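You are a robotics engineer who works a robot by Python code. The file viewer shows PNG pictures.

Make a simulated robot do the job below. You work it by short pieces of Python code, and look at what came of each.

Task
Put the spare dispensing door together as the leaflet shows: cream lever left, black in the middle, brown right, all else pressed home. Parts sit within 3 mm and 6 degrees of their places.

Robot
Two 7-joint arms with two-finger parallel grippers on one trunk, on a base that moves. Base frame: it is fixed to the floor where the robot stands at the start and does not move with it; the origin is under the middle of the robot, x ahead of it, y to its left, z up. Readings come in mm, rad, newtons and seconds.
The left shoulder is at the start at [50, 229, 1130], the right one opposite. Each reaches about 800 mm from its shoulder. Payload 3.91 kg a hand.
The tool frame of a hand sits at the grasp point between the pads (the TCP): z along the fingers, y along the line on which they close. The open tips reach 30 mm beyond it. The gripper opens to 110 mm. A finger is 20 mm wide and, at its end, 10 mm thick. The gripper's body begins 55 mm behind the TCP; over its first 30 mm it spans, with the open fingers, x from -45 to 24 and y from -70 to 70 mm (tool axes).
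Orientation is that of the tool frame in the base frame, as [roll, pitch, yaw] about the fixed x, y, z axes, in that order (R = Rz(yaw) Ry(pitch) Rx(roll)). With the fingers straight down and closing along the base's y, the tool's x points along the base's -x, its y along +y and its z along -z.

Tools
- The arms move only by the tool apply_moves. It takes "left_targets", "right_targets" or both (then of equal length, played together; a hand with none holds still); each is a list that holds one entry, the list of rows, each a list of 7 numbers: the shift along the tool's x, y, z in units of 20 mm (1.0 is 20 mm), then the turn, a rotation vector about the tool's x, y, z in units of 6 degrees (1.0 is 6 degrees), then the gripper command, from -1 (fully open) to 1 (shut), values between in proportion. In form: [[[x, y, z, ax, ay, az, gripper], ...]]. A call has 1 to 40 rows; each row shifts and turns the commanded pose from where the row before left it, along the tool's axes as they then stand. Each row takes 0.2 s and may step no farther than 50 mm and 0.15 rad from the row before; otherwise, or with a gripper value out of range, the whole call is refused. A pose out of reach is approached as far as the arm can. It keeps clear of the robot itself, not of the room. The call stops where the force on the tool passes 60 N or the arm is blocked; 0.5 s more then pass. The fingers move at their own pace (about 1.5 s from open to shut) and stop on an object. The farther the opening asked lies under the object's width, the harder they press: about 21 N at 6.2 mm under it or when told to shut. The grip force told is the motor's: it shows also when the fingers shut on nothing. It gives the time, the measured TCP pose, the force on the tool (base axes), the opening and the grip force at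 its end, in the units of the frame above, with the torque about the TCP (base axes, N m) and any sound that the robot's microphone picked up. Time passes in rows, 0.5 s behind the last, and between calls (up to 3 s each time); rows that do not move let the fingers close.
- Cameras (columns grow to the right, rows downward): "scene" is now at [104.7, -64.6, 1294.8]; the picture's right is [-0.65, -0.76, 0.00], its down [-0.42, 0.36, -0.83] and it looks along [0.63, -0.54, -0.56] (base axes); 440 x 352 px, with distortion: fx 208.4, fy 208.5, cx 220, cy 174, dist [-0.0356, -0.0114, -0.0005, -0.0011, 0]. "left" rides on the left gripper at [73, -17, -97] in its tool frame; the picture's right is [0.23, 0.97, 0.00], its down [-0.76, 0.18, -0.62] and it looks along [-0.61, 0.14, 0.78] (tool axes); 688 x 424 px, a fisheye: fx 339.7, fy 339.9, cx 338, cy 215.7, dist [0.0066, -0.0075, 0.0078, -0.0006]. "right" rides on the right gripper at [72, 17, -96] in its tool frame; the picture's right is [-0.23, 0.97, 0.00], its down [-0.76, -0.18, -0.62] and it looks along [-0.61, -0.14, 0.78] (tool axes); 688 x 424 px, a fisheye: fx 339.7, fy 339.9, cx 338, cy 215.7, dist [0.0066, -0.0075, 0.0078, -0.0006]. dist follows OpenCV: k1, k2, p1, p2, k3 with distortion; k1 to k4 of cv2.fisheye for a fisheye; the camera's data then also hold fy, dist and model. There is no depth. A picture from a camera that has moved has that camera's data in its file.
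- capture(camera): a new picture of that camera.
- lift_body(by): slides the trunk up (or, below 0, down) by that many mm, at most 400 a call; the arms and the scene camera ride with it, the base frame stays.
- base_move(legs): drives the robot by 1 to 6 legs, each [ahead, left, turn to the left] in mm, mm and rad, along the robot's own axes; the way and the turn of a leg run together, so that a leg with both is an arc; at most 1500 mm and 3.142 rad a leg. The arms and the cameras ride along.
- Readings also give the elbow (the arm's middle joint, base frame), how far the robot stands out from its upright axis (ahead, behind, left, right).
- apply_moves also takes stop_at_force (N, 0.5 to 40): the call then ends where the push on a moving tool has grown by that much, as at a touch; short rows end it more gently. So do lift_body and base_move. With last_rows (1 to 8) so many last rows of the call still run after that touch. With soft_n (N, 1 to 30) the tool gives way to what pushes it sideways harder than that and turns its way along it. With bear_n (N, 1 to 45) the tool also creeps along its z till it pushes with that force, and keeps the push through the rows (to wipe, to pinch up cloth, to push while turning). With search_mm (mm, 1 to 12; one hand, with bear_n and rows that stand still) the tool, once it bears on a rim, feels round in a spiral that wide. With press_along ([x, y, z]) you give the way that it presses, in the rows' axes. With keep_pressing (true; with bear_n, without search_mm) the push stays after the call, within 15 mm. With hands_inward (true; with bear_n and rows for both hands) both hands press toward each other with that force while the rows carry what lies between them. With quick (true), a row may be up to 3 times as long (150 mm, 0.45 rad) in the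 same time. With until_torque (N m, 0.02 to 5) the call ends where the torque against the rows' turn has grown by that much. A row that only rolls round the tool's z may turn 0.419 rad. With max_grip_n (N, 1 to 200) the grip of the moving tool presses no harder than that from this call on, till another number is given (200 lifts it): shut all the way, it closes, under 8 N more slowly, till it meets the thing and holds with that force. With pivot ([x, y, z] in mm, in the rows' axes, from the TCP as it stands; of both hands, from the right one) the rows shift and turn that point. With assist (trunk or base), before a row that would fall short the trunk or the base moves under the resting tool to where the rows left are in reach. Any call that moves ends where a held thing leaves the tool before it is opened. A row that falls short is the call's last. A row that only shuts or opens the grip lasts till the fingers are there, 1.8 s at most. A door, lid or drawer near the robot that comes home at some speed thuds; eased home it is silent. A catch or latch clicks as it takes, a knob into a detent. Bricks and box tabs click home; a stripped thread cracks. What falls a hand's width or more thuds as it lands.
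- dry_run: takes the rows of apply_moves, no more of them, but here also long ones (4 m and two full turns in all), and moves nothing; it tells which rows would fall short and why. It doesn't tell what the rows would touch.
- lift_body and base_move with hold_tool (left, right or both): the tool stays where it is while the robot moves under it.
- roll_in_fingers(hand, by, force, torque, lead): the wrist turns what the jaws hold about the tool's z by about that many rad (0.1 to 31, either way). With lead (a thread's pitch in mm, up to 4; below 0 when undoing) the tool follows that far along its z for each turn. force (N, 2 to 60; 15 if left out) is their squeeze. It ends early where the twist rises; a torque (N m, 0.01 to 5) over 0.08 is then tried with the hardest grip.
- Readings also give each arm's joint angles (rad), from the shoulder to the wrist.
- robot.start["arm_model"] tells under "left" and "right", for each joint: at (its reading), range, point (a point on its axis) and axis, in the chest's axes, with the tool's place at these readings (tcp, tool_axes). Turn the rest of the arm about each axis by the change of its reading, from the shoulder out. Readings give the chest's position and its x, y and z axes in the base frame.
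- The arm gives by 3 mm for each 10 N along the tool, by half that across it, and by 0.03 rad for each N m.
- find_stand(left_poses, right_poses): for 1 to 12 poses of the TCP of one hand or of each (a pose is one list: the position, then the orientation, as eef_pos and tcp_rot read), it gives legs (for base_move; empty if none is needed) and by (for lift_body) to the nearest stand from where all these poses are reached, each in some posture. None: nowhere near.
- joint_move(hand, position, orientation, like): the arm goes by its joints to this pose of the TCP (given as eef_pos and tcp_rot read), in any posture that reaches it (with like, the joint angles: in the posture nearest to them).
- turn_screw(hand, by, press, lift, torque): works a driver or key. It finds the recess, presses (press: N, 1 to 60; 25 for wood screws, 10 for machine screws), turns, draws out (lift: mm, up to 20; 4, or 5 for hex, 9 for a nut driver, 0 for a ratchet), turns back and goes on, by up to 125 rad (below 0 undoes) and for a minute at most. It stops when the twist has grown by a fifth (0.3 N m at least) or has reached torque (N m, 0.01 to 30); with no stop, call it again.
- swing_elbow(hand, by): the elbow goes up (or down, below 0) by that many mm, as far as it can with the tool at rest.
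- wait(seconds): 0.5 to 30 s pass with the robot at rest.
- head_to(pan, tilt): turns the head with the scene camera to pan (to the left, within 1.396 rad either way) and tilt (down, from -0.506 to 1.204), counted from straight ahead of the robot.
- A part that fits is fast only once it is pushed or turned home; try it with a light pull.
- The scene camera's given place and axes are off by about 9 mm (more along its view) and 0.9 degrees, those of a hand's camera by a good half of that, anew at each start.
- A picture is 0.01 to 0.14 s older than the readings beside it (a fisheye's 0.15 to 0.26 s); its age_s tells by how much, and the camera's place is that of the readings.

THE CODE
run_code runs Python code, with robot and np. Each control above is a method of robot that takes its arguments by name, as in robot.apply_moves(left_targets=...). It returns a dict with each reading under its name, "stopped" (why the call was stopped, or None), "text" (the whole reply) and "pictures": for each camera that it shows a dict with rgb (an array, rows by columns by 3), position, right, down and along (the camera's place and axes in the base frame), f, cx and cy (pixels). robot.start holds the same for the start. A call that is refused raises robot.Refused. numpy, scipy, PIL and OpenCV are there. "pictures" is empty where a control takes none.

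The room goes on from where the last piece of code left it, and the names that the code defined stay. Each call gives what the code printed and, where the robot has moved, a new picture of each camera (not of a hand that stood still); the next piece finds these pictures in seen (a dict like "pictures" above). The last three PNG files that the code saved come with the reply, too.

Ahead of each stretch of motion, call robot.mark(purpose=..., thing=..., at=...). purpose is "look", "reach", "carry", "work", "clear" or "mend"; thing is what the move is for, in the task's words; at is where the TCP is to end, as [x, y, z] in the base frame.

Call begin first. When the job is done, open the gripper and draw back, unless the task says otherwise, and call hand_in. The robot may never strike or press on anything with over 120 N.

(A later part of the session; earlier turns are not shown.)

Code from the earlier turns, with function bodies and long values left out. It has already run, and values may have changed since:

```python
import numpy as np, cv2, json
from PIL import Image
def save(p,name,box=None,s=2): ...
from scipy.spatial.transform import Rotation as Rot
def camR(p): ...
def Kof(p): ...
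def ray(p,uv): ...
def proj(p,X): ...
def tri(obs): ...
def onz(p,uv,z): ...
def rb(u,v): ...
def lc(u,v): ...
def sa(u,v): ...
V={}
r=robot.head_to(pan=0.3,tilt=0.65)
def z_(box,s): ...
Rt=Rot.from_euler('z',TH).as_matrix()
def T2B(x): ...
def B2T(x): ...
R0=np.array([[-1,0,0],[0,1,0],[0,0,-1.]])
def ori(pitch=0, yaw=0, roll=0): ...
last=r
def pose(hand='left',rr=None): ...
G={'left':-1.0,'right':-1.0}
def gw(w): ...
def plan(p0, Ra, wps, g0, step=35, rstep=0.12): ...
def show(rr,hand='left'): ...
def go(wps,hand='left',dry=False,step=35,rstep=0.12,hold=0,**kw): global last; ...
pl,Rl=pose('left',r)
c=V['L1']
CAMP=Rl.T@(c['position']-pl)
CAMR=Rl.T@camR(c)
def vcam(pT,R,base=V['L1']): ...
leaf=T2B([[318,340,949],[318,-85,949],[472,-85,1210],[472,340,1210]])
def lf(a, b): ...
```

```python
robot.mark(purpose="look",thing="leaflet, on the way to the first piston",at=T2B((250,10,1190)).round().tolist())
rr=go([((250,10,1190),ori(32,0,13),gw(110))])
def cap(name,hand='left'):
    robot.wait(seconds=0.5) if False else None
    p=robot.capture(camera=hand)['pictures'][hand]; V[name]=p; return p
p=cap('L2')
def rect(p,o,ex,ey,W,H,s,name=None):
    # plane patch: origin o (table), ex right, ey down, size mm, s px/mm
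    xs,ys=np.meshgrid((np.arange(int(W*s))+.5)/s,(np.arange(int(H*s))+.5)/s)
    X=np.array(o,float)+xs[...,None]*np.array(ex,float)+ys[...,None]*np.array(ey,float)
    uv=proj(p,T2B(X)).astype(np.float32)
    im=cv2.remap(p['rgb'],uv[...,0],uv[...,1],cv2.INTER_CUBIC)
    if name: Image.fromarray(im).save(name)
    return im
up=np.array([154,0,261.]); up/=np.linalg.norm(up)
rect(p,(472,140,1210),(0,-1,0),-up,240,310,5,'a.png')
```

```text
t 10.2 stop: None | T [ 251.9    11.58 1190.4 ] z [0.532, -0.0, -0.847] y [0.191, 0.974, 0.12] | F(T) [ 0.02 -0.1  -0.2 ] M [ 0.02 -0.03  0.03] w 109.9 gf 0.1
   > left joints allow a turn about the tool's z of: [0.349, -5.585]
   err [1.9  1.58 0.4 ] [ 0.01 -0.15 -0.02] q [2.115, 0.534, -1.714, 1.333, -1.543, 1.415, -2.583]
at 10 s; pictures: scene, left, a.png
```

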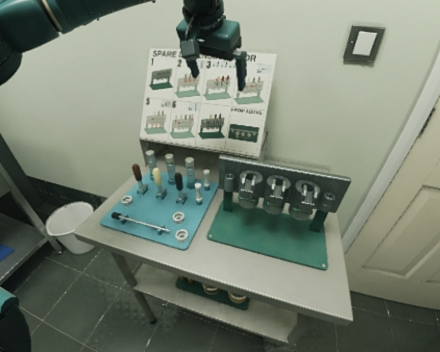

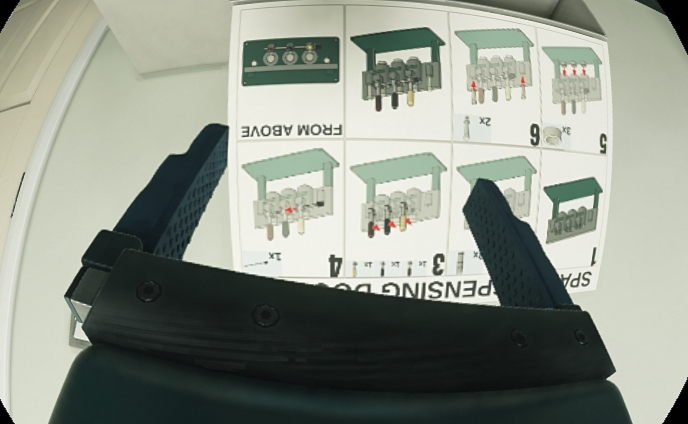

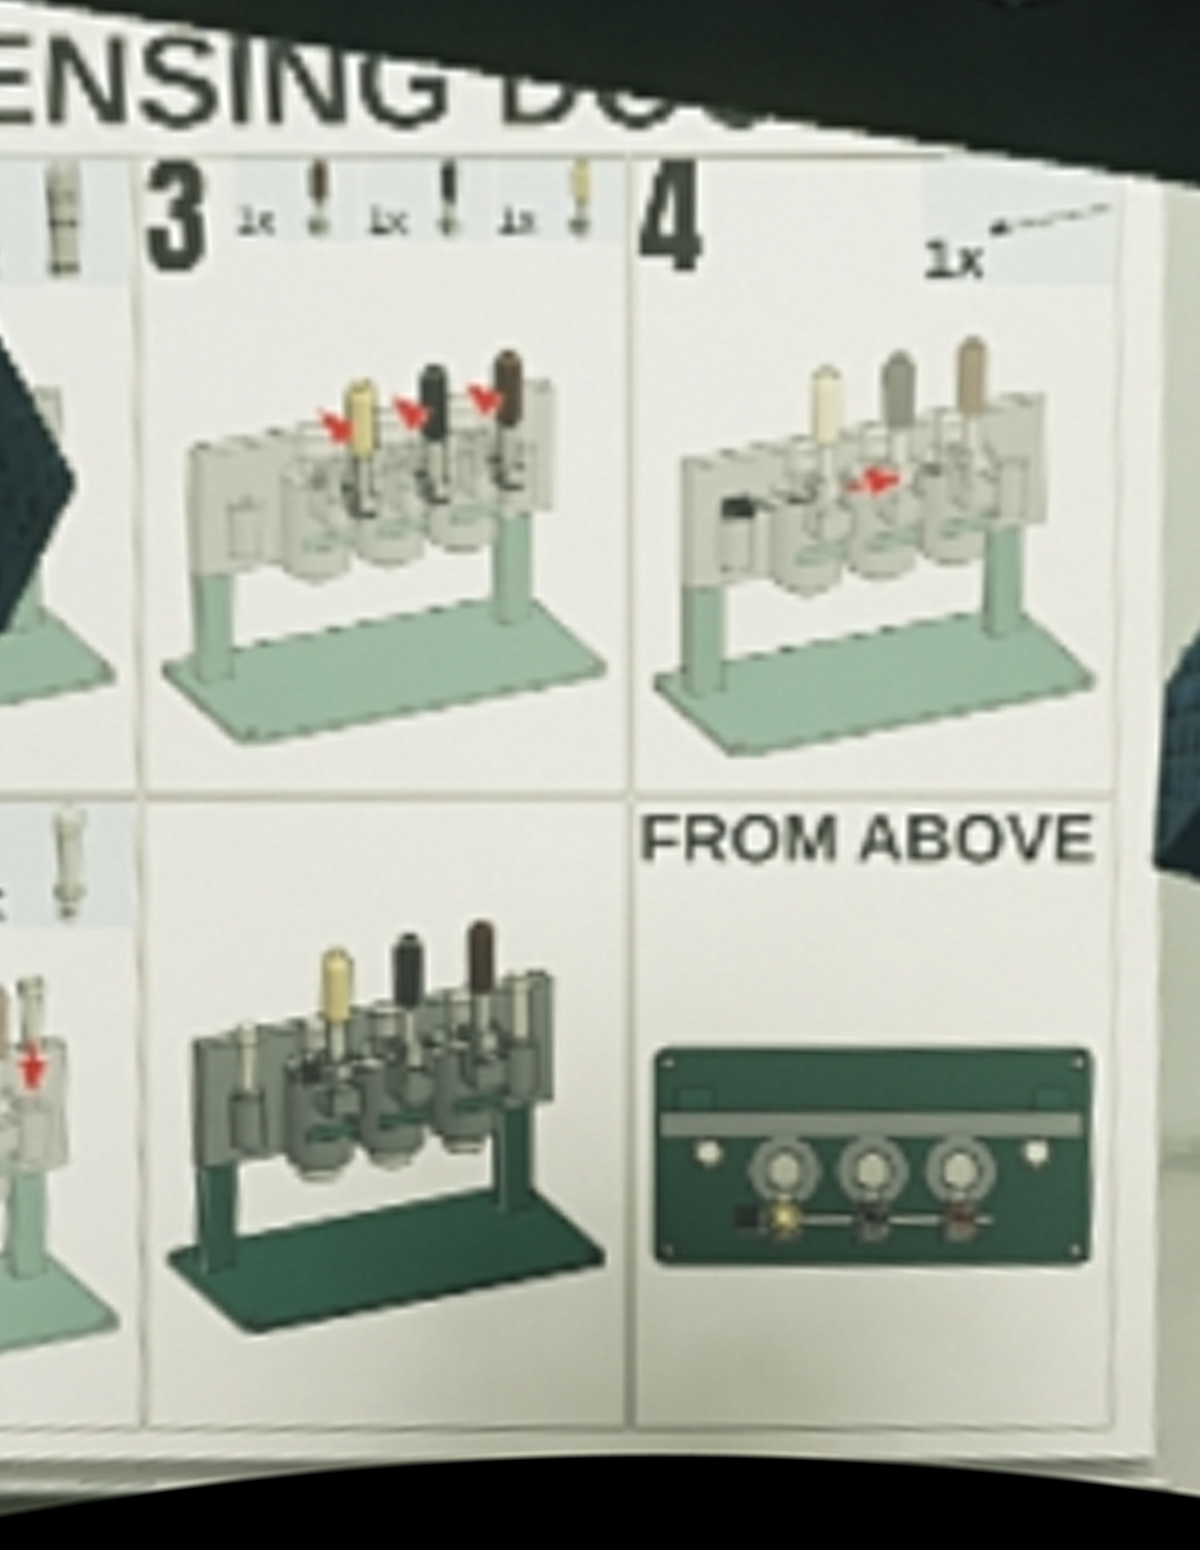

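```python
rect(V['L2'],(472,345,1210),(0,-1,0),-up,240,310,5,'a.png')
rect(V['L0'],np.array((472,240,1210)),(0,-1,0),-up,240,170,5,'b.png')
rect(V['L2'],np.array((472,125,1210))-up*180,(0,-1,0),-up,205,95,7.5,'c.png');
```

```text
at 10 s; pictures: a.png, b.png, c.png
```

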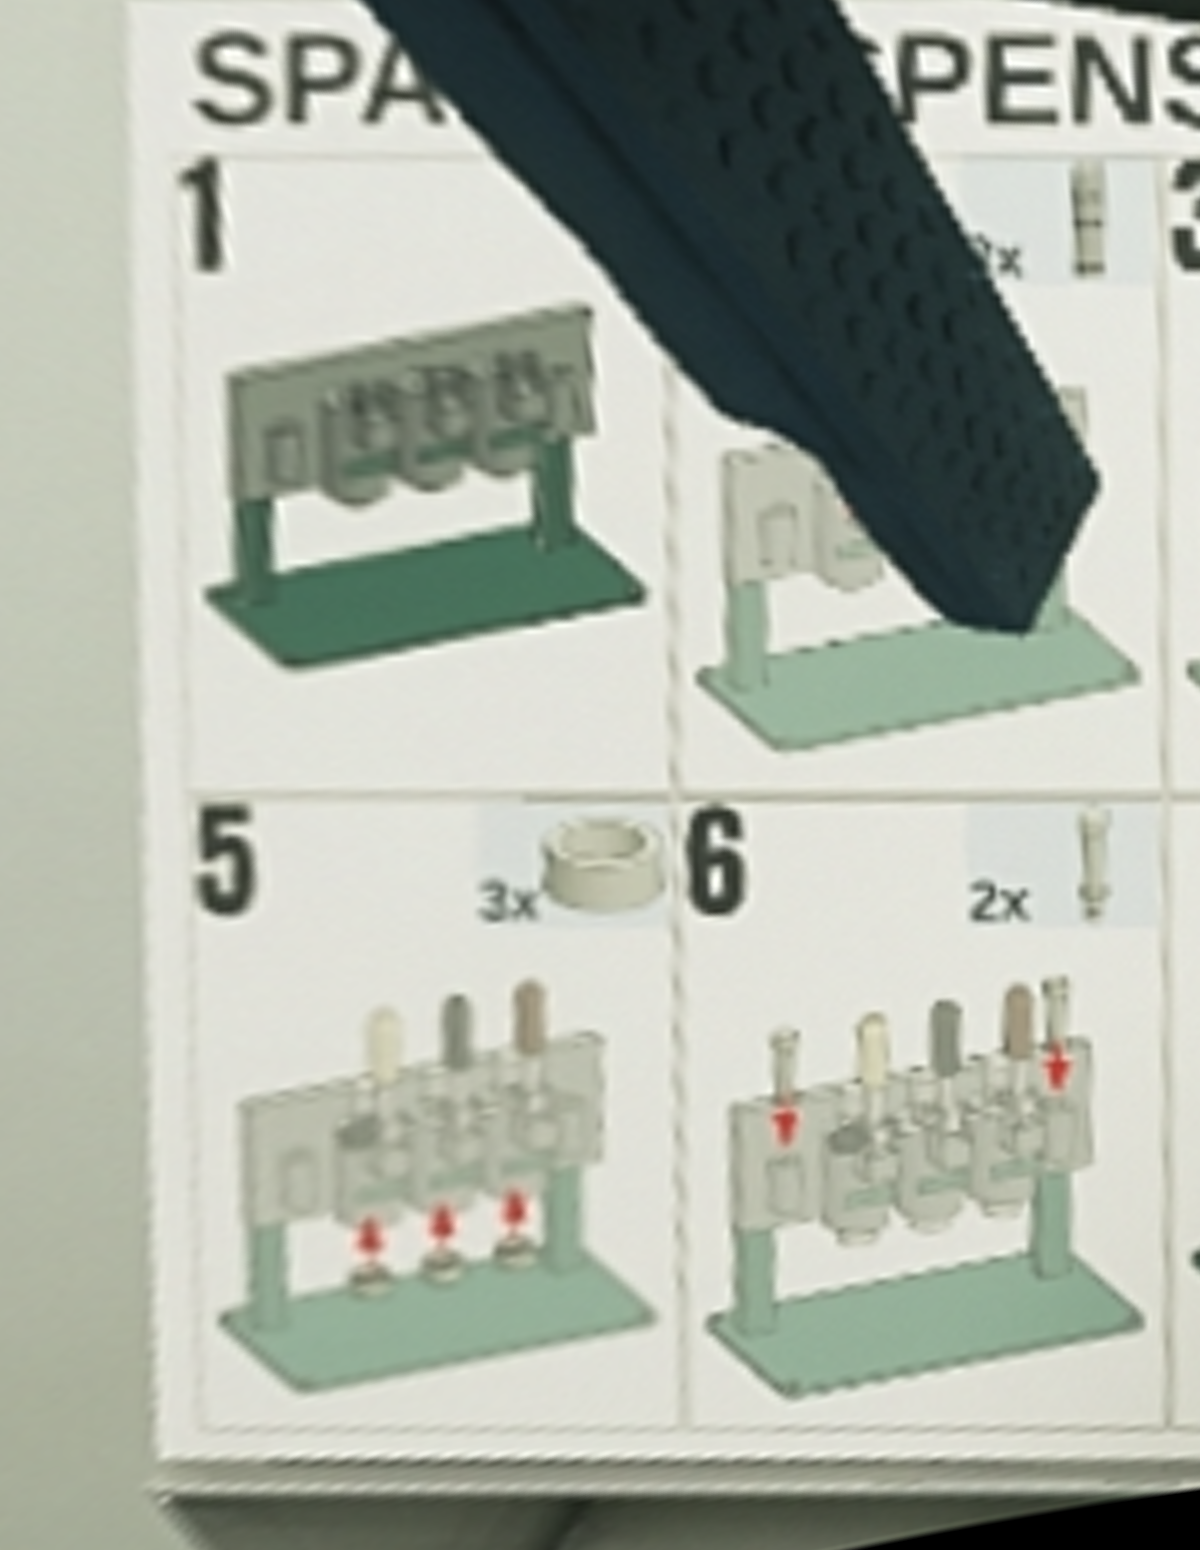

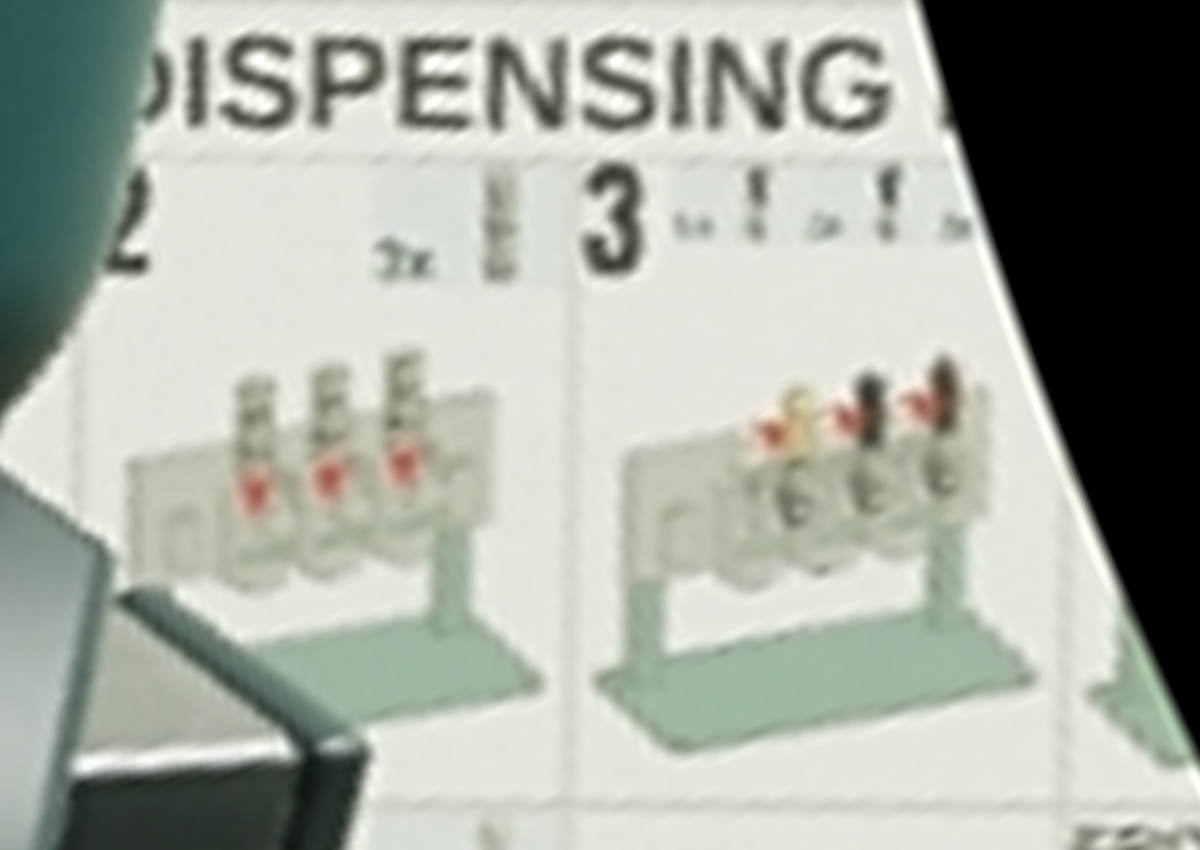

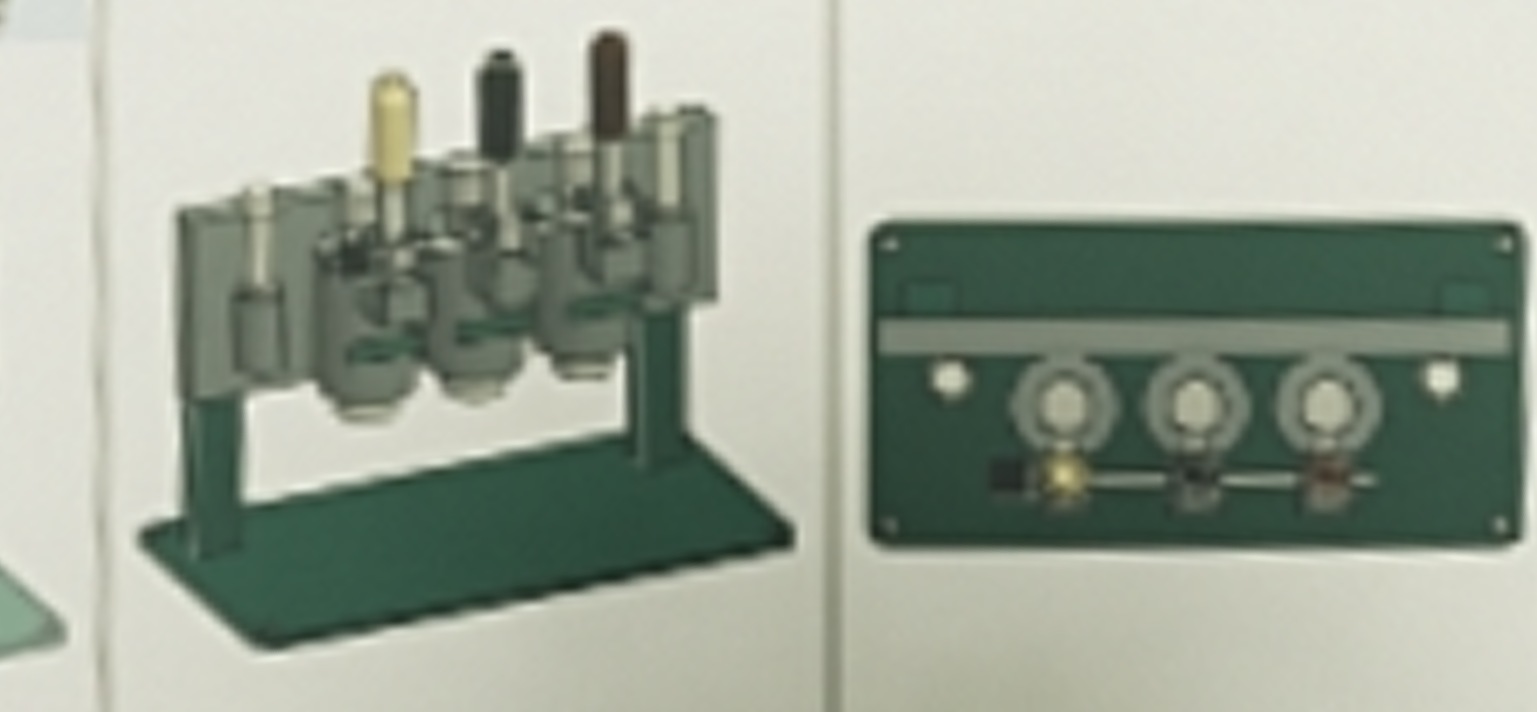

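```python
for pit in (0,10,20):
    print(pit)
    d=go([((220,170,1060),ori(pit)),((273,249,930),ori(pit)),((273,249,1100),ori(pit)),((150,-210,1140),ori(pit)),((150,-210,1020),ori(pit))],dry=True,step=50,rstep=.15)
q=vcam((215,150,1050),ori(5,0,0)); print(proj(q,T2B([[273,108,925],[273,249,925],[273,249,820],[197,108,922],[197,249,922],[197,249,820],[250,50,900]])))
```

```text
0
26 rows; left hand would fall short: row 8, 9, 10, 11, 12, 13 (row 8: joint 7 at its end (1 is at the shoulder); short by 8.0 mm and 0.0 rad; another posture of the arm reaches the last pose; with assist the robot looks for a place from which the rows are in reach)
10
26 rows; left hand would fall short: row 11, 12, 13 (row 11: joint 7 at its end (1 is at the shoulder); short by 11.0 mm and 0.017 rad; another posture of the arm reaches the last pose; with assist the robot looks for a place from which the rows are in reach)
20
26 rows; every row is in reach
[[270.59 141.88]
 [445.34 179.03]
 [422.73 119.1 ]
 [286.39  42.85]
 [484.64  95.75]
 [448.76  54.13]
 [208.84  89.34]]
at 10 s; pictures: scene
```

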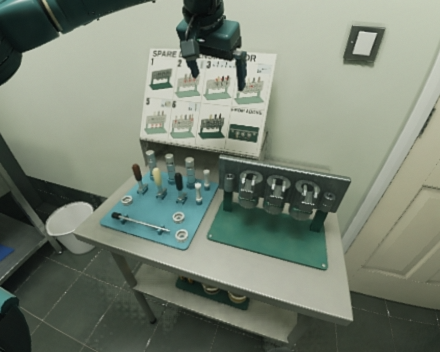

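```python
for pit,yaw in ((15,0),(15,8),(10,10),(10,20),(0,25)):
    print(pit,yaw)
    o=ori(pit,yaw)
    d=go([((220,170,1060),o),((273,249,930),o),((273,249,1100),o),((150,-210,1140),o),((150,-210,1020),o),((197,249,1050),o),((197,249,910),o)],dry=True,step=50,rstep=.15)
```

```text
15 0
39 rows; left hand would fall short: row 13 (row 13: joint 7 at its end (1 is at the shoulder); short by 26.0 mm and 0.0 rad; another posture of the arm reaches the last pose; with assist the robot looks for a place from which the rows are in reach)
15 8
39 rows; every row is in reach
10 10
39 rows; every row is in reach
10 20
39 rows; every row is in reach
0 25
40 rows; left hand would fall short: row 14 (row 14: the arm is stretched; short by 40.0 mm and 0.0 rad; another posture of the arm reaches the last pose; with assist the robot looks for a place from which the rows are in reach)
at 10 s; pictures: scene
```

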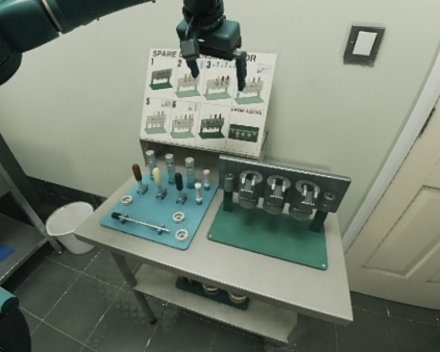

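```python
robot.mark(purpose="reach",thing="first piston",at=T2B((225,165,1030)).round().tolist())
rr=go([((225,165,1030),ori(8,6))])
p=cap('L3'); save(p,'a.png',(160,0,560,240),3.5)
```

```text
t 12.1 stop: None | T [ 222.05  162.17 1029.6 ] z [0.134, 0.006, -0.991] y [-0.102, 0.995, -0.008] | F(T) [-0.3  -0.05  0.8 ] M [-0.02 -0.01 -0.02] w 109.9 gf 0.0
   > left joints allow a turn about the tool's z of: [0.349, -5.585]
   err [-2.95 -2.83 -0.4 ] [-0.46  0.28 -0.13] q [1.878, 0.798, -1.796, 1.281, -1.431, 1.511, -2.587]
at 12 s; pictures: scene, left, a.png
```

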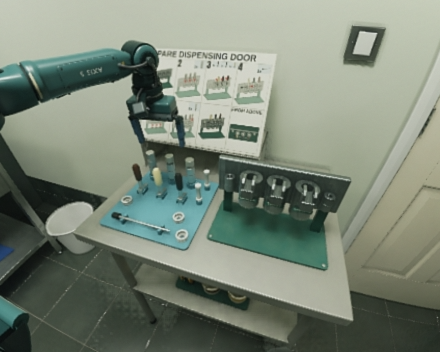

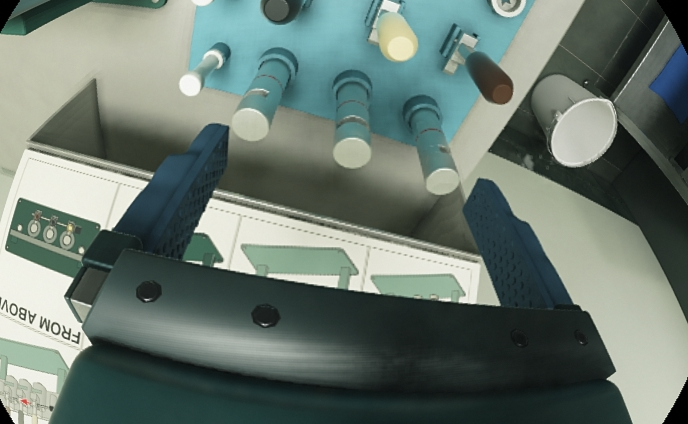

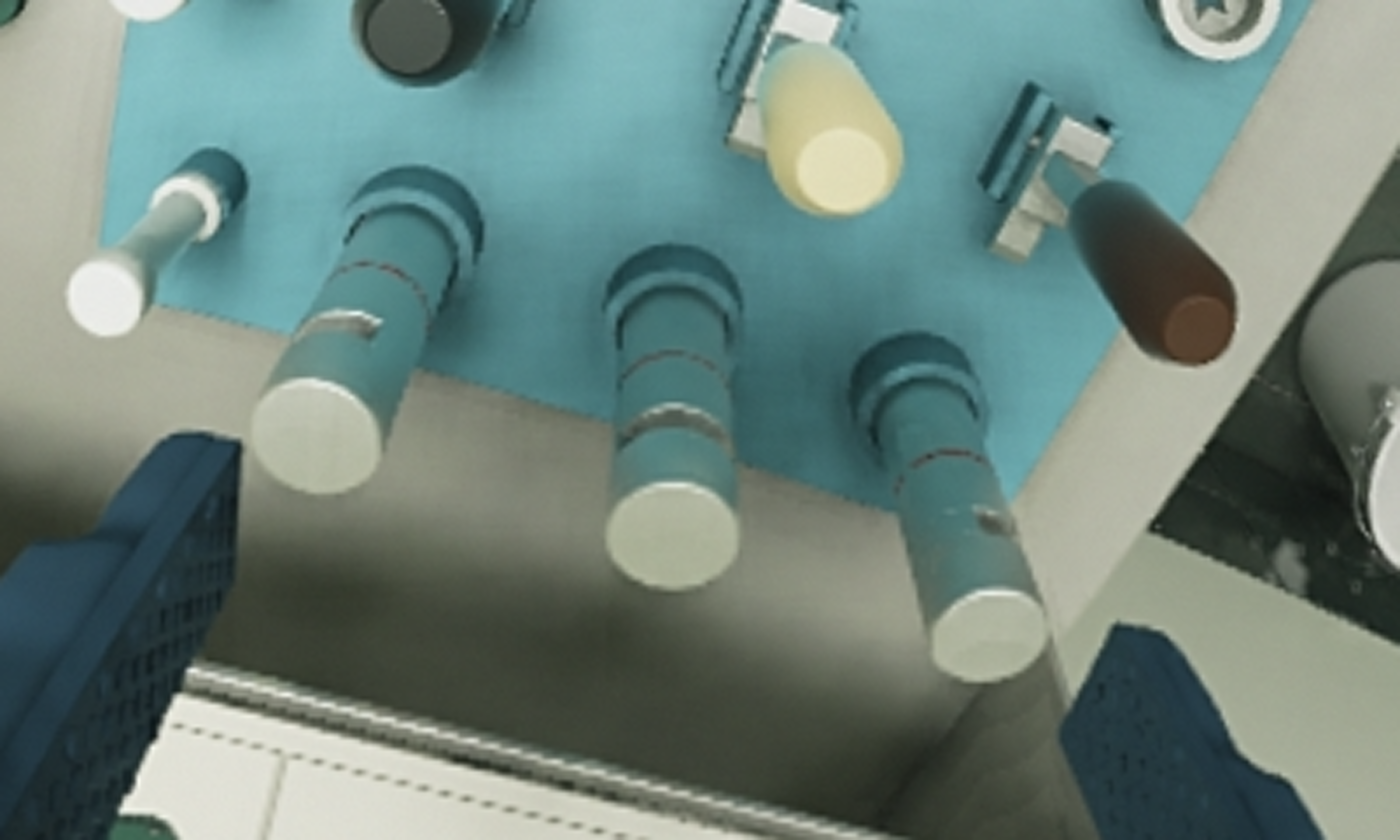

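```python
p=V['L3']; pl,Rl=pose()
print(last['chest position'],last['robot x, y, heading'])
print(Rl.T@(p['position']-pl),Rl.T@camR(p))
def draw(p,box,s,pts=(),lines=(),name='a.png',gain=1.0):
    im=p['rgb'][box[1]:box[3],box[0]:box[2]]
    if gain!=1: im=(255*(im/255.)**(1/gain)).astype(np.uint8)
    im=cv2.resize(np.ascontiguousarray(im),None,fx=s,fy=s,interpolation=cv2.INTER_CUBIC)
    f=lambda uv:((np.array(uv)-np.array(box[:2])+.5)*s-.5)
    for X in pts:
        u=f(proj(p,X)); cv2.drawMarker(im,(int(round(u[0])),int(round(u[1]))),(255,0,0),cv2.MARKER_CROSS,12,1)
    for L in lines:
        u=f(proj(p,L)); cv2.polylines(im,[np.round(u*16).astype(np.int32)],False,(255,0,0),1,cv2.LINE_AA,4)
    if name: Image.fromarray(im).save(name)
    return im
ls=[]
for sy in (-1,1):
    ls.append(np.array([[10,55*sy,-30],[10,55*sy,0],[10,55*sy,30],[-10,55*sy,30],[-10,55*sy,0],[-10,55*sy,-30]])@Rl.T+pl)
    ls.append(np.array([[10,55*sy,30],[10,65*sy,30],[10,65*sy,0]])@Rl.T+pl)
a=draw(p,(120,100,260,270),5,lines=ls,name=None,gain=1.6); b=draw(p,(440,150,580,320),5,lines=ls,name=None,gain=1.6)
Image.fromarray(np.hstack([a,b])).save('a.png')
```

```text
[43.8, -637.9, 1130.7] [44.5, -639.6, -0.168]
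[ 73.72 -17.67 -97.19] [[ 0.23 -0.76 -0.61]
 [ 0.97  0.18  0.14]
 [ 0.   -0.62  0.78]]
at 12 s; pictures: a.png
```

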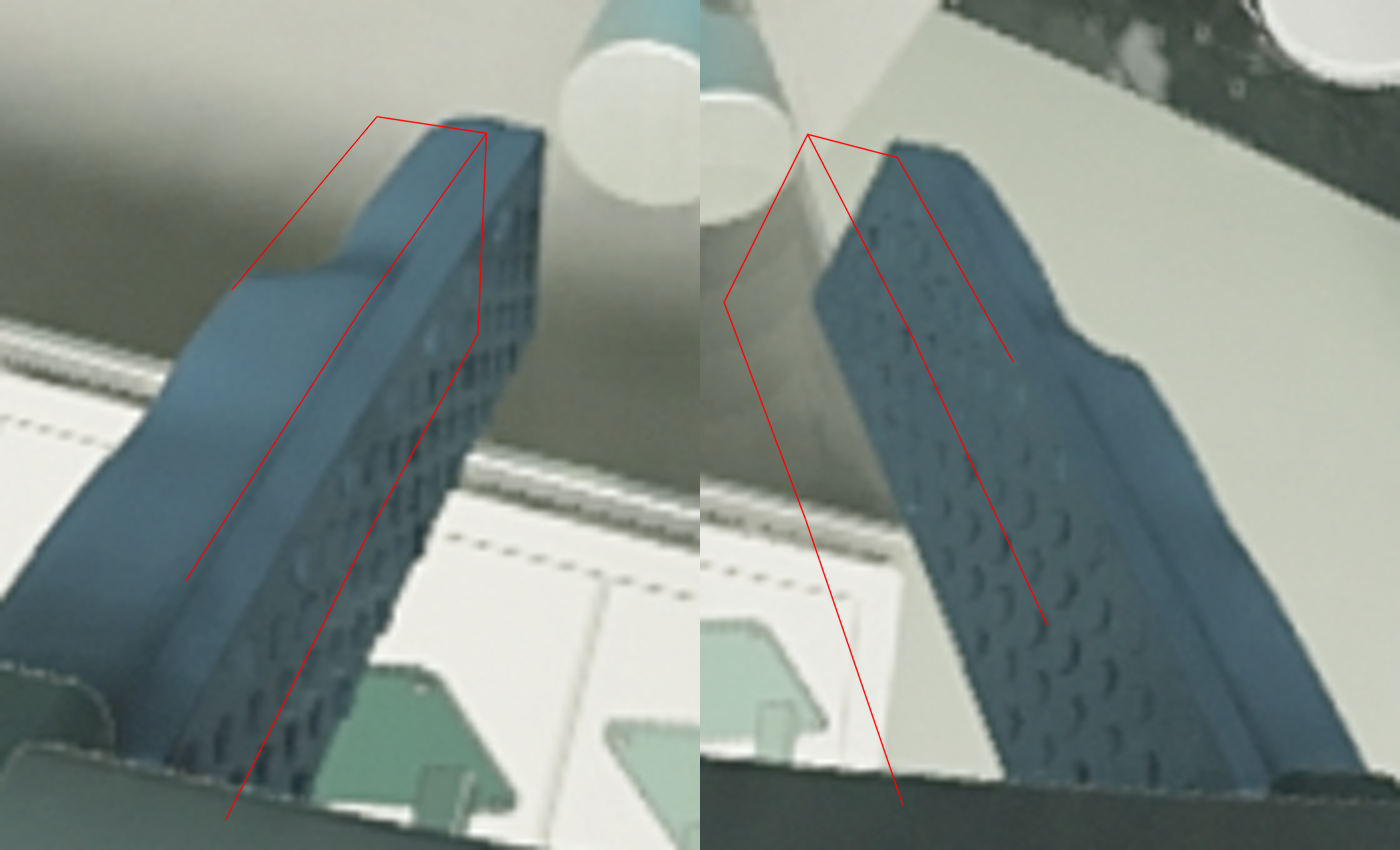

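```python
from scipy.optimize import least_squares
for n,rr_ in (('L0',robot.start),('L1',r),('L3',last)):
    pl_,Rl_=pose('left',rr_); c=V[n]
    print(n,Rl_.T@(c['position']-pl_),np.degrees(Rot.from_matrix(Rl_.T@camR(c)).as_rotvec()))
FO=[([10,-55,30],(228.2,125.8)),([-10,-55,30],(227.0,165.6)),([10,55,30],(478.2,177.6)),([-10,55,30],(462.2,209.0))]
CP0=np.array([73,-17.4,-97.]); 
rv=np.mean([Rot.from_matrix(pose('left',rr_)[1].T@camR(V[n])).as_rotvec() for n,rr_ in (('L0',robot.start),('L1',r),('L3',last))],0)
CR0=Rot.from_rotvec(rv).as_matrix(); print(CR0.round(4).tolist())
def mk(pos,M,base=V['L1']):
    q=dict(base); q['position']=pos; q['right'],q['down'],q['along']=M[:,0],M[:,1],M[:,2]; return q
def res(x):
    q=mk(CP0+x[:3],Rot.from_rotvec(np.radians(x[3:6])).as_matrix()@CR0)
    return np.r_[np.concatenate([proj(q,X)-uv for X,uv in FO])/0.5,x[:3]/4,x[3:6]/0.35]
s=least_squares(res,np.zeros(6)); print(s.x,s.fun)
for n in ('L1','L2','L3'):
    c=V[n]; R=camR(c)@CR0.T; print(n,B2T(c['position']-R@CP0))
```

```text
L0 [ 71.91 -18.   -97.34] [-32.58 -25.96  73.78]
L1 [ 72.16 -17.51 -96.76] [-32.43 -25.96  73.73]
L3 [ 73.72 -17.67 -97.19] [-32.54 -25.87  73.83]
[[0.2262, -0.7607, -0.6084], [0.9741, 0.1775, 0.1402], [0.0013, -0.6243, 0.7812]]
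[-1.85 -5.6   3.99  0.07 -0.4   0.56] [ 1.26 -1.64 -0.56  1.72  1.15 -2.57 -2.17  2.7  -0.46 -1.4   1.    0.21 -1.13  1.6 ]
L1 [  67.89 -206.33 1248.4 ]
L2 [ 252.42    9.19 1190.95]
L3 [ 221.3   161.89 1029.66]
at 12 s; pictures: none, as the robot has not moved
```

```python
from scipy.ndimage import map_coordinates, gaussian_filter
HE=s.x.copy()
RD={'L0':robot.start,'L1':r,'L3':last}
def toolpose(n):
    c=V[n]; R=camR(c)@CR0.T; p=c['position']-R@CP0
    if n in RD:
        p2,R2=pose('left',RD[n]); p=(p+p2)/2; R=R@Rot.from_rotvec(Rot.from_matrix(R.T@R2).as_rotvec()/2).as_matrix()
    return p,R
DV={}
def cc(n,he=None,dv=None):
    he=HE if he is None else he; dv=DV.get(n,np.zeros(6)) if dv is None else dv
    p,R=toolpose(n); p=p+dv[:3]; R=Rot.from_rotvec(np.radians(dv[3:])).as_matrix()@R
    return mk(p+R@(CP0+he[:3]),R@Rot.from_rotvec(np.radians(he[3:6])).as_matrix()@CR0,V[n])
def circ(c,rad,a0=0,a1=360,n=48,e1=(1,0,0),e2=(0,1,0)):
    a=np.radians(np.linspace(a0,a1,n)); return np.array(c,float)+rad*(np.cos(a)[:,None]*np.array(e1)+np.sin(a)[:,None]*np.array(e2))
def edges(p,uv,nrm,w=2.5,sg=0.5):
    im=p['rgb'].astype(float); t=np.arange(-w-.5,w+.51,.25)
    pts=uv[:,None,:]+t[None,:,None]*nrm[:,None,:]
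    pr=np.stack([map_coordinates(gaussian_filter(im[...,k],sg),[pts[...,1],pts[...,0]],order=3,mode='nearest') for k in range(3)],-1)
    g=np.linalg.norm(pr[:,4:]-pr[:,:-4],axis=-1); tt=t[2:-2]
    gw_=g*np.exp(-.5*(tt/(w*1.0))**2)
    i=np.clip(gw_.argmax(1),1,len(tt)-2); k=np.arange(len(uv))
    for _ in range(3):
        i=np.clip(i+np.where(g[k,i+1]>g[k,i],1,np.where(g[k,i-1]>g[k,i],-1,0)),1,len(tt)-2)
    a,b,c=g[k,i-1],g[k,i],g[k,i+1]; den=a-2*b+c
    off=np.clip(np.where(den<-1e-6,(a-c)/(2*np.minimum(den,-1e-6)),0),-1,1)
    return uv+(tt[i]+.25*off)[:,None]*nrm,b
def fitc(p,cT,rad,a0=0,a1=360,w=2.5,fixr=False,it=3):
    cT=np.array(cT,float)
    for _ in range(it):
        uv=proj(p,T2B(circ(cT,rad,a0,a1))); tg=np.gradient(uv,axis=0); nr=np.stack([tg[:,1],-tg[:,0]],1); nr/=np.linalg.norm(nr,axis=1)[:,None]
        e,m=edges(p,uv,nr,w); d=ray(p,e); X=B2T(p['position']+d*((cT[2]-p['position'][2])/d[:,2])[:,None])
        ww=np.clip(m/np.median(m),0,1)
        f=lambda x:ww*(np.hypot(X[:,0]-x[0],X[:,1]-x[1])-(rad if fixr else x[2]))
        s_=least_squares(f,[cT[0],cT[1],rad],loss='cauchy',f_scale=.2); cT[:2]=s_.x[:2]
        if not fixr: rad=s_.x[2]
        w=max(1.5,w*.7)
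    return cT,rad,float(np.median(abs(s_.fun)))
def onT(p,uv,z): return B2T(onz(p,uv,z))
OB={}
def addc(n,name,uv,z,rad,**k):
    p=cc(n); c,rd,e=fitc(p,onT(p,uv,z),rad,**k); OB.setdefault(name,{})[n]=proj(p,T2B(c)); print(n,name,c,round(rd,2),round(e,2)); return T2B(circ(c,rd))
l3=z_((160,0),3.5)
ls=[addc('L3',nm,l3(*uv),z,rd) for nm,uv,z,rd in [('P1',(317,437),925,11),('P2',(673,536),925,11),('P3',(988,636),925,11),('cream',(842,168),925,5.5),('brown',(1198,328),925,5.5),('black',(407,35),925,5.5),('plugB',(106,298),890,7)]]
draw(cc('L3'),(160,0,560,240),3.5,lines=ls,name='a.png')
save(V['L1'],'b.png',(440,50,620,250),6); save(V['L0'],'c.png',(40,30,200,220),6)
```

```text
L3 P1 [269.19 104.31 925.  ] 12.75 0.08
L3 P2 [269.28 175.29 925.  ] 12.84 0.1
L3 P3 [269.28 246.42 925.  ] 12.77 0.17
L3 cream [190.16 176.09 925.  ] 7.35 0.04
L3 brown [190.42 247.37 925.  ] 7.21 0.09
L3 black [189.93 104.44 925.  ] 6.65 0.1
L3 plugB [270.59  46.65 890.  ] 9.14 0.12
at 12 s; pictures: a.png, b.png, c.png
```

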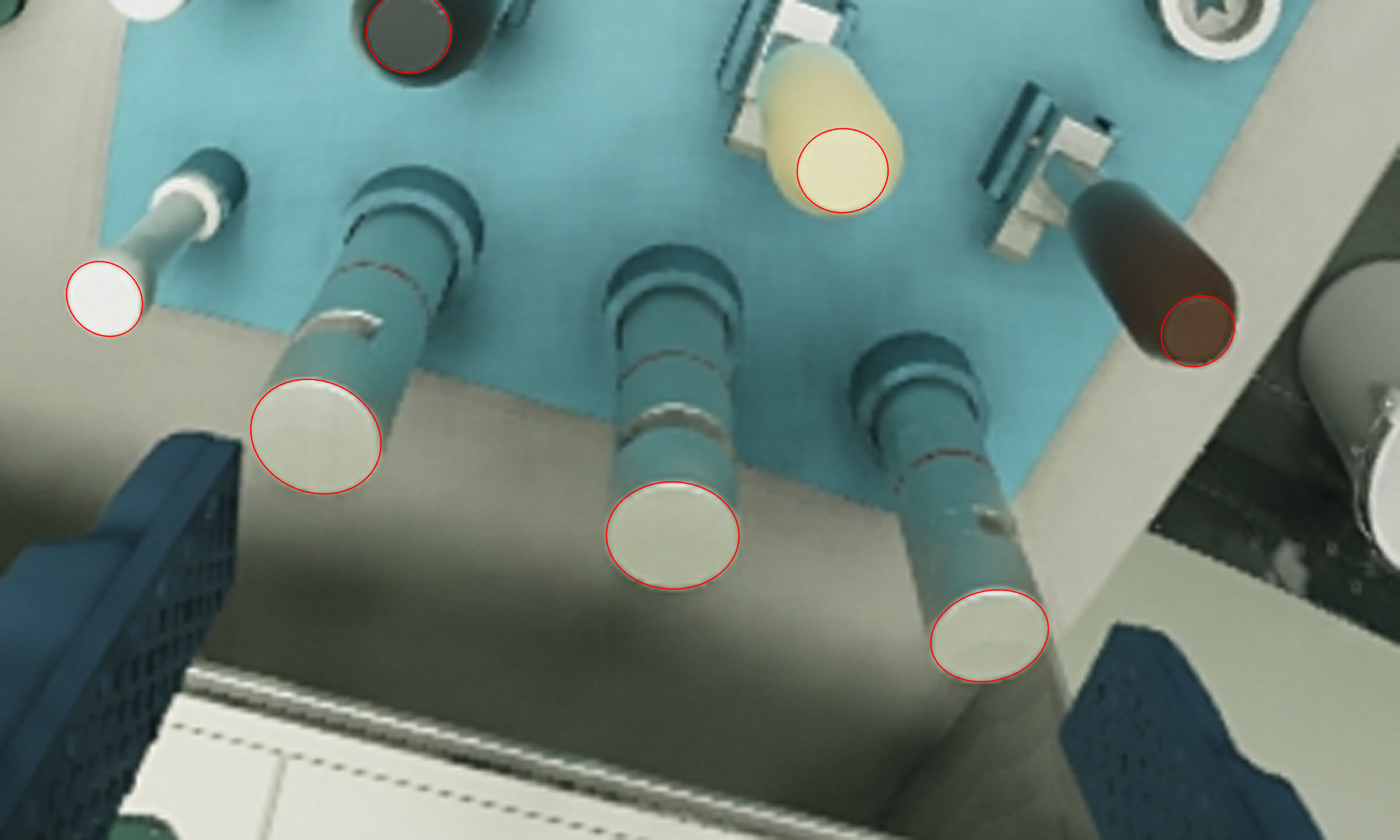

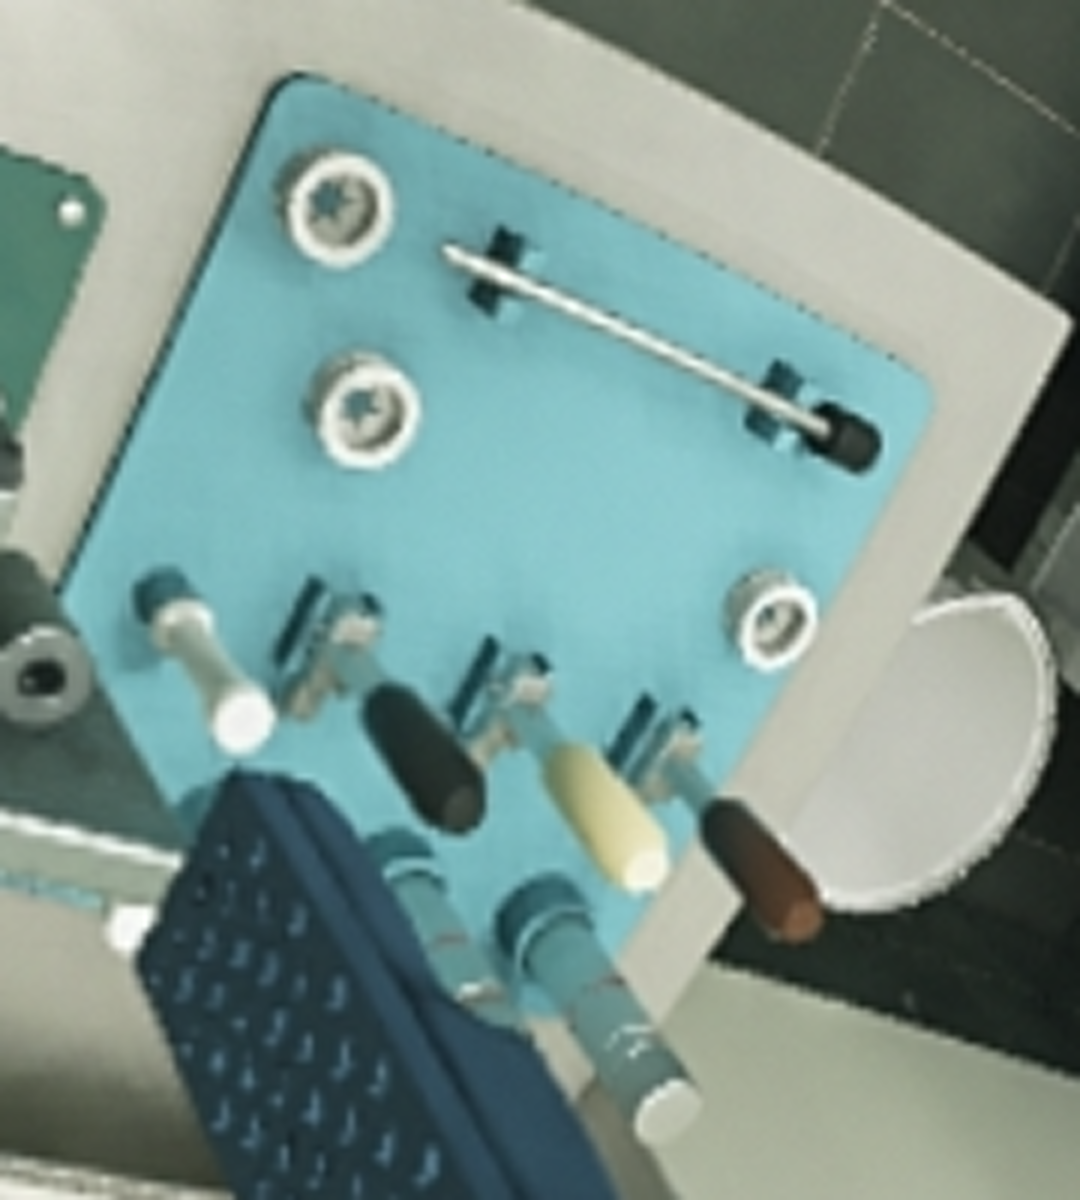

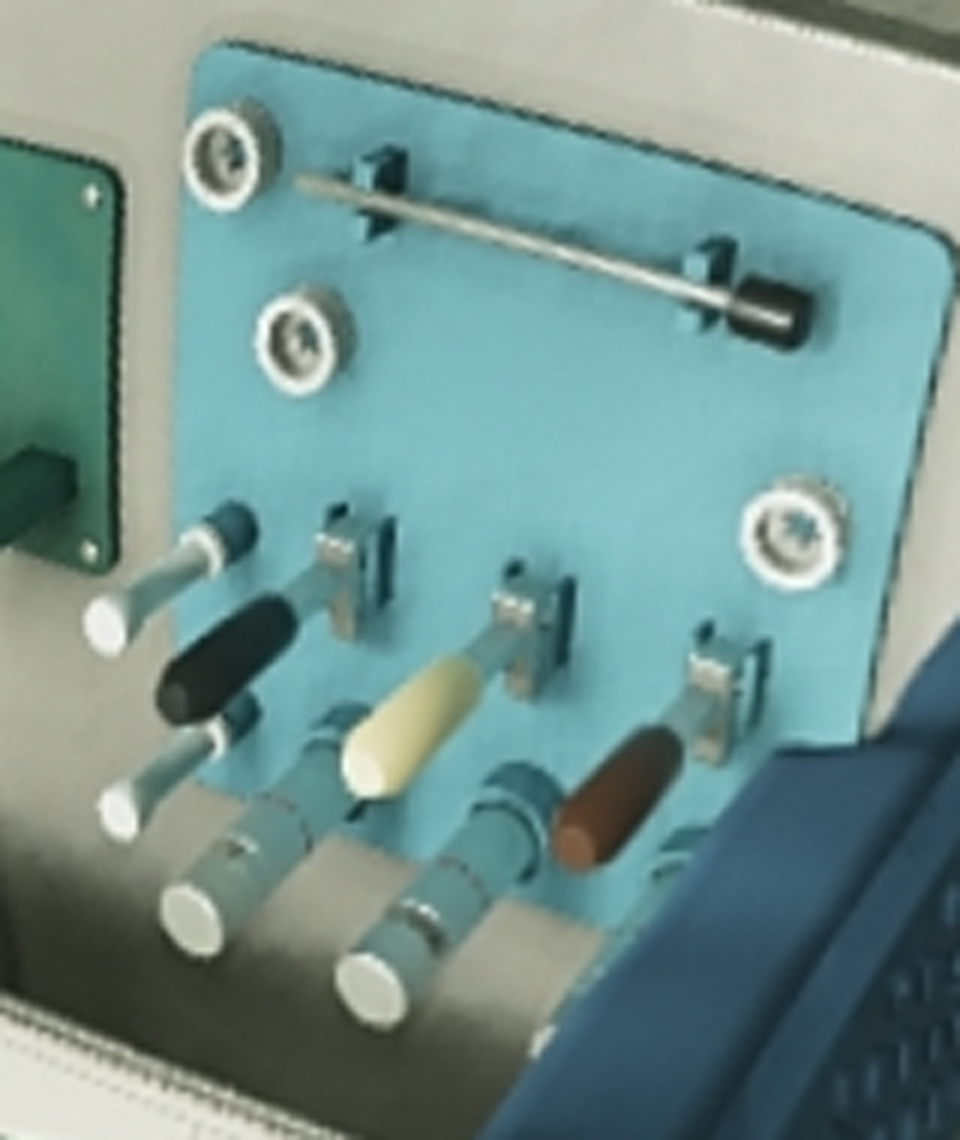

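```python
b1=z_((440,50),6); c0=z_((40,30),6)
def addp(n,name,uv): OB.setdefault(name,{})[n]=np.array(uv,float)
for nm,uv,z,rd in [('P2',(666,1110),925,12.7),('cap1',(340,207),835,16),('cap2',(365,414),835,16),('cap3',(775,625),835,16),('plugF',(243,722),890,9)]: addc('L1',nm,b1(*uv),z,rd,w=1.5)
for nm,uv in [('black',(461,806)),('cream',(646,869)),('brown',(798,919)),('scrFL',(71,211))]: addp('L1',nm,b1(*uv))
for nm,uv,z,rd in [('P1',(190,920),925,12.7),('P2',(370,990),925,12.7),('cap1',(222,160),835,16),('cap2',(296,343),835,16),('cap3',(790,537),835,16),('plugF',(105,627),890,9),('plugB',(118,812),890,9)]: addc('L0',nm,c0(*uv),z,rd,w=1.5)
for nm,uv in [('black',(175,701)),('cream',(364,772)),('brown',(574,846)),('scrFL',(91,196)),('scrBL',(90,552))]: addp('L0',nm,c0(*uv))
# leaflet grid crossings
def cross(n,name,X,w=7):
    p=cc(n); uv=proj(p,T2B(X)); print(n,name,uv); return uv
PT={}
def BA(verbose=True,pri={}):
    global HE
    names=[k for k in OB if len(OB[k])>=2]; views=sorted({v for k in names for v in OB[k]})
    X0=np.array([tri([(cc(v),OB[k][v]) for v in OB[k]])[0] for k in names])
    def f(x):
        he=x[:6]; dv=x[6:6+6*len(views)].reshape(-1,6); X=x[6+6*len(views):].reshape(-1,3)
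        q=mk(CP0+he[:3],Rot.from_rotvec(np.radians(he[3:6])).as_matrix()@CR0)
        out=[np.concatenate([proj(q,A)-uv for A,uv in FO])/1.0,he[:3]/4,he[3:]/.35]
        for j,v in enumerate(views):
            c=cc(v,he,dv[j]); k_=3 if v=='L0' else 1
            out+=[dv[j,:3]/(.5*k_),dv[j,3:]/(.06*k_)]
            idx=[i for i,k in enumerate(names) if v in OB[k]]
            out.append(((proj(c,X[idx])-np.array([OB[names[i]][v] for i in idx]))/.25).ravel())
        return np.concatenate(out)
    x0=np.r_[HE,np.concatenate([DV.get(v,np.zeros(6)) for v in views]),X0.ravel()]
    s_=least_squares(f,x0,loss='soft_l1',f_scale=2)
    x=s_.x; HE=x[:6].copy(); sd=np.sqrt(np.diag(np.linalg.inv(s_.jac.T@s_.jac)))
    for j,v in enumerate(views): DV[v]=x[6+6*j:12+6*j].copy()
    X=x[6+6*len(views):].reshape(-1,3); SD=sd[6+6*len(views):].reshape(-1,3)
    print('HE',HE,'sd',sd[:6],'cost',round(s_.cost,1))
    for k,a,b in zip(names,X,SD):
        PT[k]=B2T(a)
        if verbose: print(k,PT[k],b.round(1),{v:(proj(cc(v),a)-OB[k][v]).round(1).tolist() for v in OB[k]})
    if verbose: print({v:DV[v].round(2).tolist() for v in views})
BA()
```

```text
L1 P2 [275.9  252.93 925.  ] 13.11 0.37
L1 cap1 [ 72.46  48.37 835.  ] 15.91 0.18
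L1 cap2 [125.93  83.91 835.  ] 15.96 0.13
L1 cap3 [140.47 266.67 835.  ] 16.0 0.29
L1 plugF [204.99  56.07 890.  ] 9.26 0.39
L0 P1 [277.44  98.02 925.  ] 13.09 0.2
L0 P2 [277.65 169.09 925.  ] 13.2 0.19
L0 cap1 [ 72.63  44.41 835.  ] 15.81 0.21
L0 cap2 [125.99  78.77 835.  ] 16.02 0.21
L0 cap3 [140.82 260.31 835.  ] 15.81 0.19
L0 plugF [207.23  41.29 890.  ] 9.42 0.46
L0 plugB [279.15  40.52 890.  ] 9.38 0.51
HE [-3.35 -5.36  3.01  0.23  0.31  0.45] sd [0.55 0.42 0.67 0.12 0.19 0.12] cost 259.5
P1 [264.5  104.98 930.77] [1.4 0.8 1.9] {'L3': [0.0, 0.0], 'L0': [-0.0, -0.0]}
P2 [262.73 173.37 933.3 ] [2.3 0.7 3.3] {'L3': [0.3, 0.3], 'L1': [-24.5, -5.9], 'L0': [-1.3, -0.1]}
cream [188.26 174.8  929.65] [0.8 0.6 1.3] {'L3': [-0.1, 0.0], 'L1': [0.2, -0.1], 'L0': [0.1, 0.0]}
brown [188.39 244.35 929.58] [0.9 0.8 1.2] {'L3': [-0.2, 0.0], 'L1': [0.8, 0.0], 'L0': [0.1, -0.1]}
black [188.5  104.4  927.88] [0.8 0.6 1.2] {'L3': [-0.0, -0.2], 'L1': [-0.1, 0.5], 'L0': [0.3, 0.2]}
plugB [265.5   48.98 897.13] [1.5 1.4 2.5] {'L3': [-0.0, -0.0], 'L0': [0.0, 0.0]}
cap1 [ 66.61  45.53 837.2 ] [1.1 0.9 1.5] {'L1': [-0.0, 0.1], 'L0': [-0.0, -0.1]}
cap2 [119.33  80.38 837.3 ] [1.1 0.9 1.5] {'L1': [0.0, -0.0], 'L0': [-0.0, 0.0]}
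cap3 [133.24 260.94 837.44] [1.1 0.9 1.7] {'L1': [-0.0, 0.0], 'L0': [0.0, -0.0]}
plugF [195.7   49.08 897.33] [1.  0.8 1.4] {'L1': [0.0, -0.0], 'L0': [-0.0, 0.0]}
scrFL [ 95.14 -22.22 822.68] [1.2 0.9 1.6] {'L1': [-0.0, 0.0], 'L0': [-0.0, -0.0]}
{'L0': [-0.17, 0.2, -0.64, 0.05, 0.01, -0.08], 'L1': [-0.04, -0.06, -0.11, -0.01, 0.03, 0.01], 'L3': [0.06, 0.03, 0.18, -0.0, -0.01, 0.0]}
at 12 s; pictures: none, as the robot has not moved
```

```python
OB['P3']['L1']=OB['P2'].pop('L1'); BA()
def unwrap(p,cT,rad,z0,z1,a0=-110,a1=110,sa_=3,sz=8):
    # angle 0 = facing the robot (-u); positive toward +v (left); picture: left of robot on the left
    A,Z=np.meshgrid(np.radians(np.arange(a1,a0,-1/sa_)),np.arange(z1,z0,-1/sz))
    X=np.stack([cT[0]-rad*np.cos(A),cT[1]+rad*np.sin(A),Z],-1)
    uv=proj(p,T2B(X)).astype(np.float32); im=cv2.remap(p['rgb'],uv[...,0],uv[...,1],cv2.INTER_CUBIC)
    for a in range(int(a0/10)*10,int(a1)+1,10):
        x=int((a1-a)*sa_); cv2.line(im,(x,0),(x,14 if a%30==0 else 6),(255,0,0),1)
        if a%30==0: cv2.putText(im,str(a),(x-12,28),0,.4,(255,0,0),1)
    for z in range(int(z0/10+1)*10,int(z1),10):
        y=int((z1-z)*sz); cv2.line(im,(0,y),(8,y),(255,0,0),1); cv2.putText(im,str(z),(10,y+4),0,.4,(255,0,0),1)
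    return im
ims=[]
for k in ('P3','P2','P1'):
    c,rd,e=fitc(cc('L3'),onT(cc('L3'),OB[k]['L3'],930),12.5); print(k,c,rd)
    ims.append(unwrap(cc('L3'),c,12.5,825,935,sa_=2.2,sz=7))
Image.fromarray(np.hstack(ims)).save('a.png')
```

```text
HE [-3.26 -5.52  3.11  0.19  0.26  0.41] sd [0.55 0.41 0.67 0.12 0.19 0.12] cost 13.2
P1 [265.12 104.93 929.92] [1.3 0.8 1.8] {'L3': [0.0, 0.0], 'L0': [-0.0, -0.1]}
P2 [265.54 174.16 929.06] [1.1 0.6 1.4] {'L3': [0.0, 0.1], 'L0': [-0.0, -0.2]}
P3 [264.77 243.   929.85] [1.7 1.2 2.1] {'L3': [-0.0, 0.1], 'L1': [0.0, -0.3]}
cream [188.3  174.86 929.69] [0.8 0.6 1.2] {'L3': [0.0, 0.0], 'L1': [-0.1, -0.1], 'L0': [-0.1, 0.1]}
brown [188.5  244.54 929.34] [0.9 0.7 1.2] {'L3': [-0.1, 0.0], 'L1': [0.4, -0.0], 'L0': [0.1, -0.1]}
black [188.49 104.53 928.15] [0.8 0.6 1.2] {'L3': [0.1, -0.2], 'L1': [-0.3, 0.5], 'L0': [0.1, 0.2]}
plugB [266.09  48.79 896.25] [1.5 1.4 2.4] {'L3': [0.0, 0.0], 'L0': [-0.0, -0.1]}
cap1 [ 66.7   45.87 837.33] [1.1 0.9 1.5] {'L1': [-0.0, 0.1], 'L0': [-0.0, -0.1]}
cap2 [119.35  80.83 837.45] [1.1 0.8 1.4] {'L1': [0.0, -0.0], 'L0': [-0.0, 0.0]}
cap3 [132.94 261.35 837.8 ] [1.1 0.9 1.5] {'L1': [0.0, -0.0], 'L0': [-0.0, 0.0]}
plugF [195.78  49.67 897.4 ] [1.  0.7 1.3] {'L1': [0.0, -0.0], 'L0': [-0.0, 0.0]}
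scrFL [ 95.33 -21.82 822.74] [1.2 0.9 1.6] {'L1': [-0.0, 0.0], 'L0': [-0.0, -0.0]}
{'L0': [-0.15, 0.04, -0.55, 0.03, 0.12, -0.04], 'L1': [-0.06, -0.03, -0.06, -0.01, 0.01, 0.04], 'L3': [0.08, 0.02, 0.12, 0.01, -0.01, -0.03]}
P3 [264.6  242.89 930.  ] 12.330179839366872
P2 [264.87 173.93 930.  ] 12.42323349768663
P1 [265.03 104.94 930.  ] 12.355556182942298
at 12 s; pictures: a.png
```

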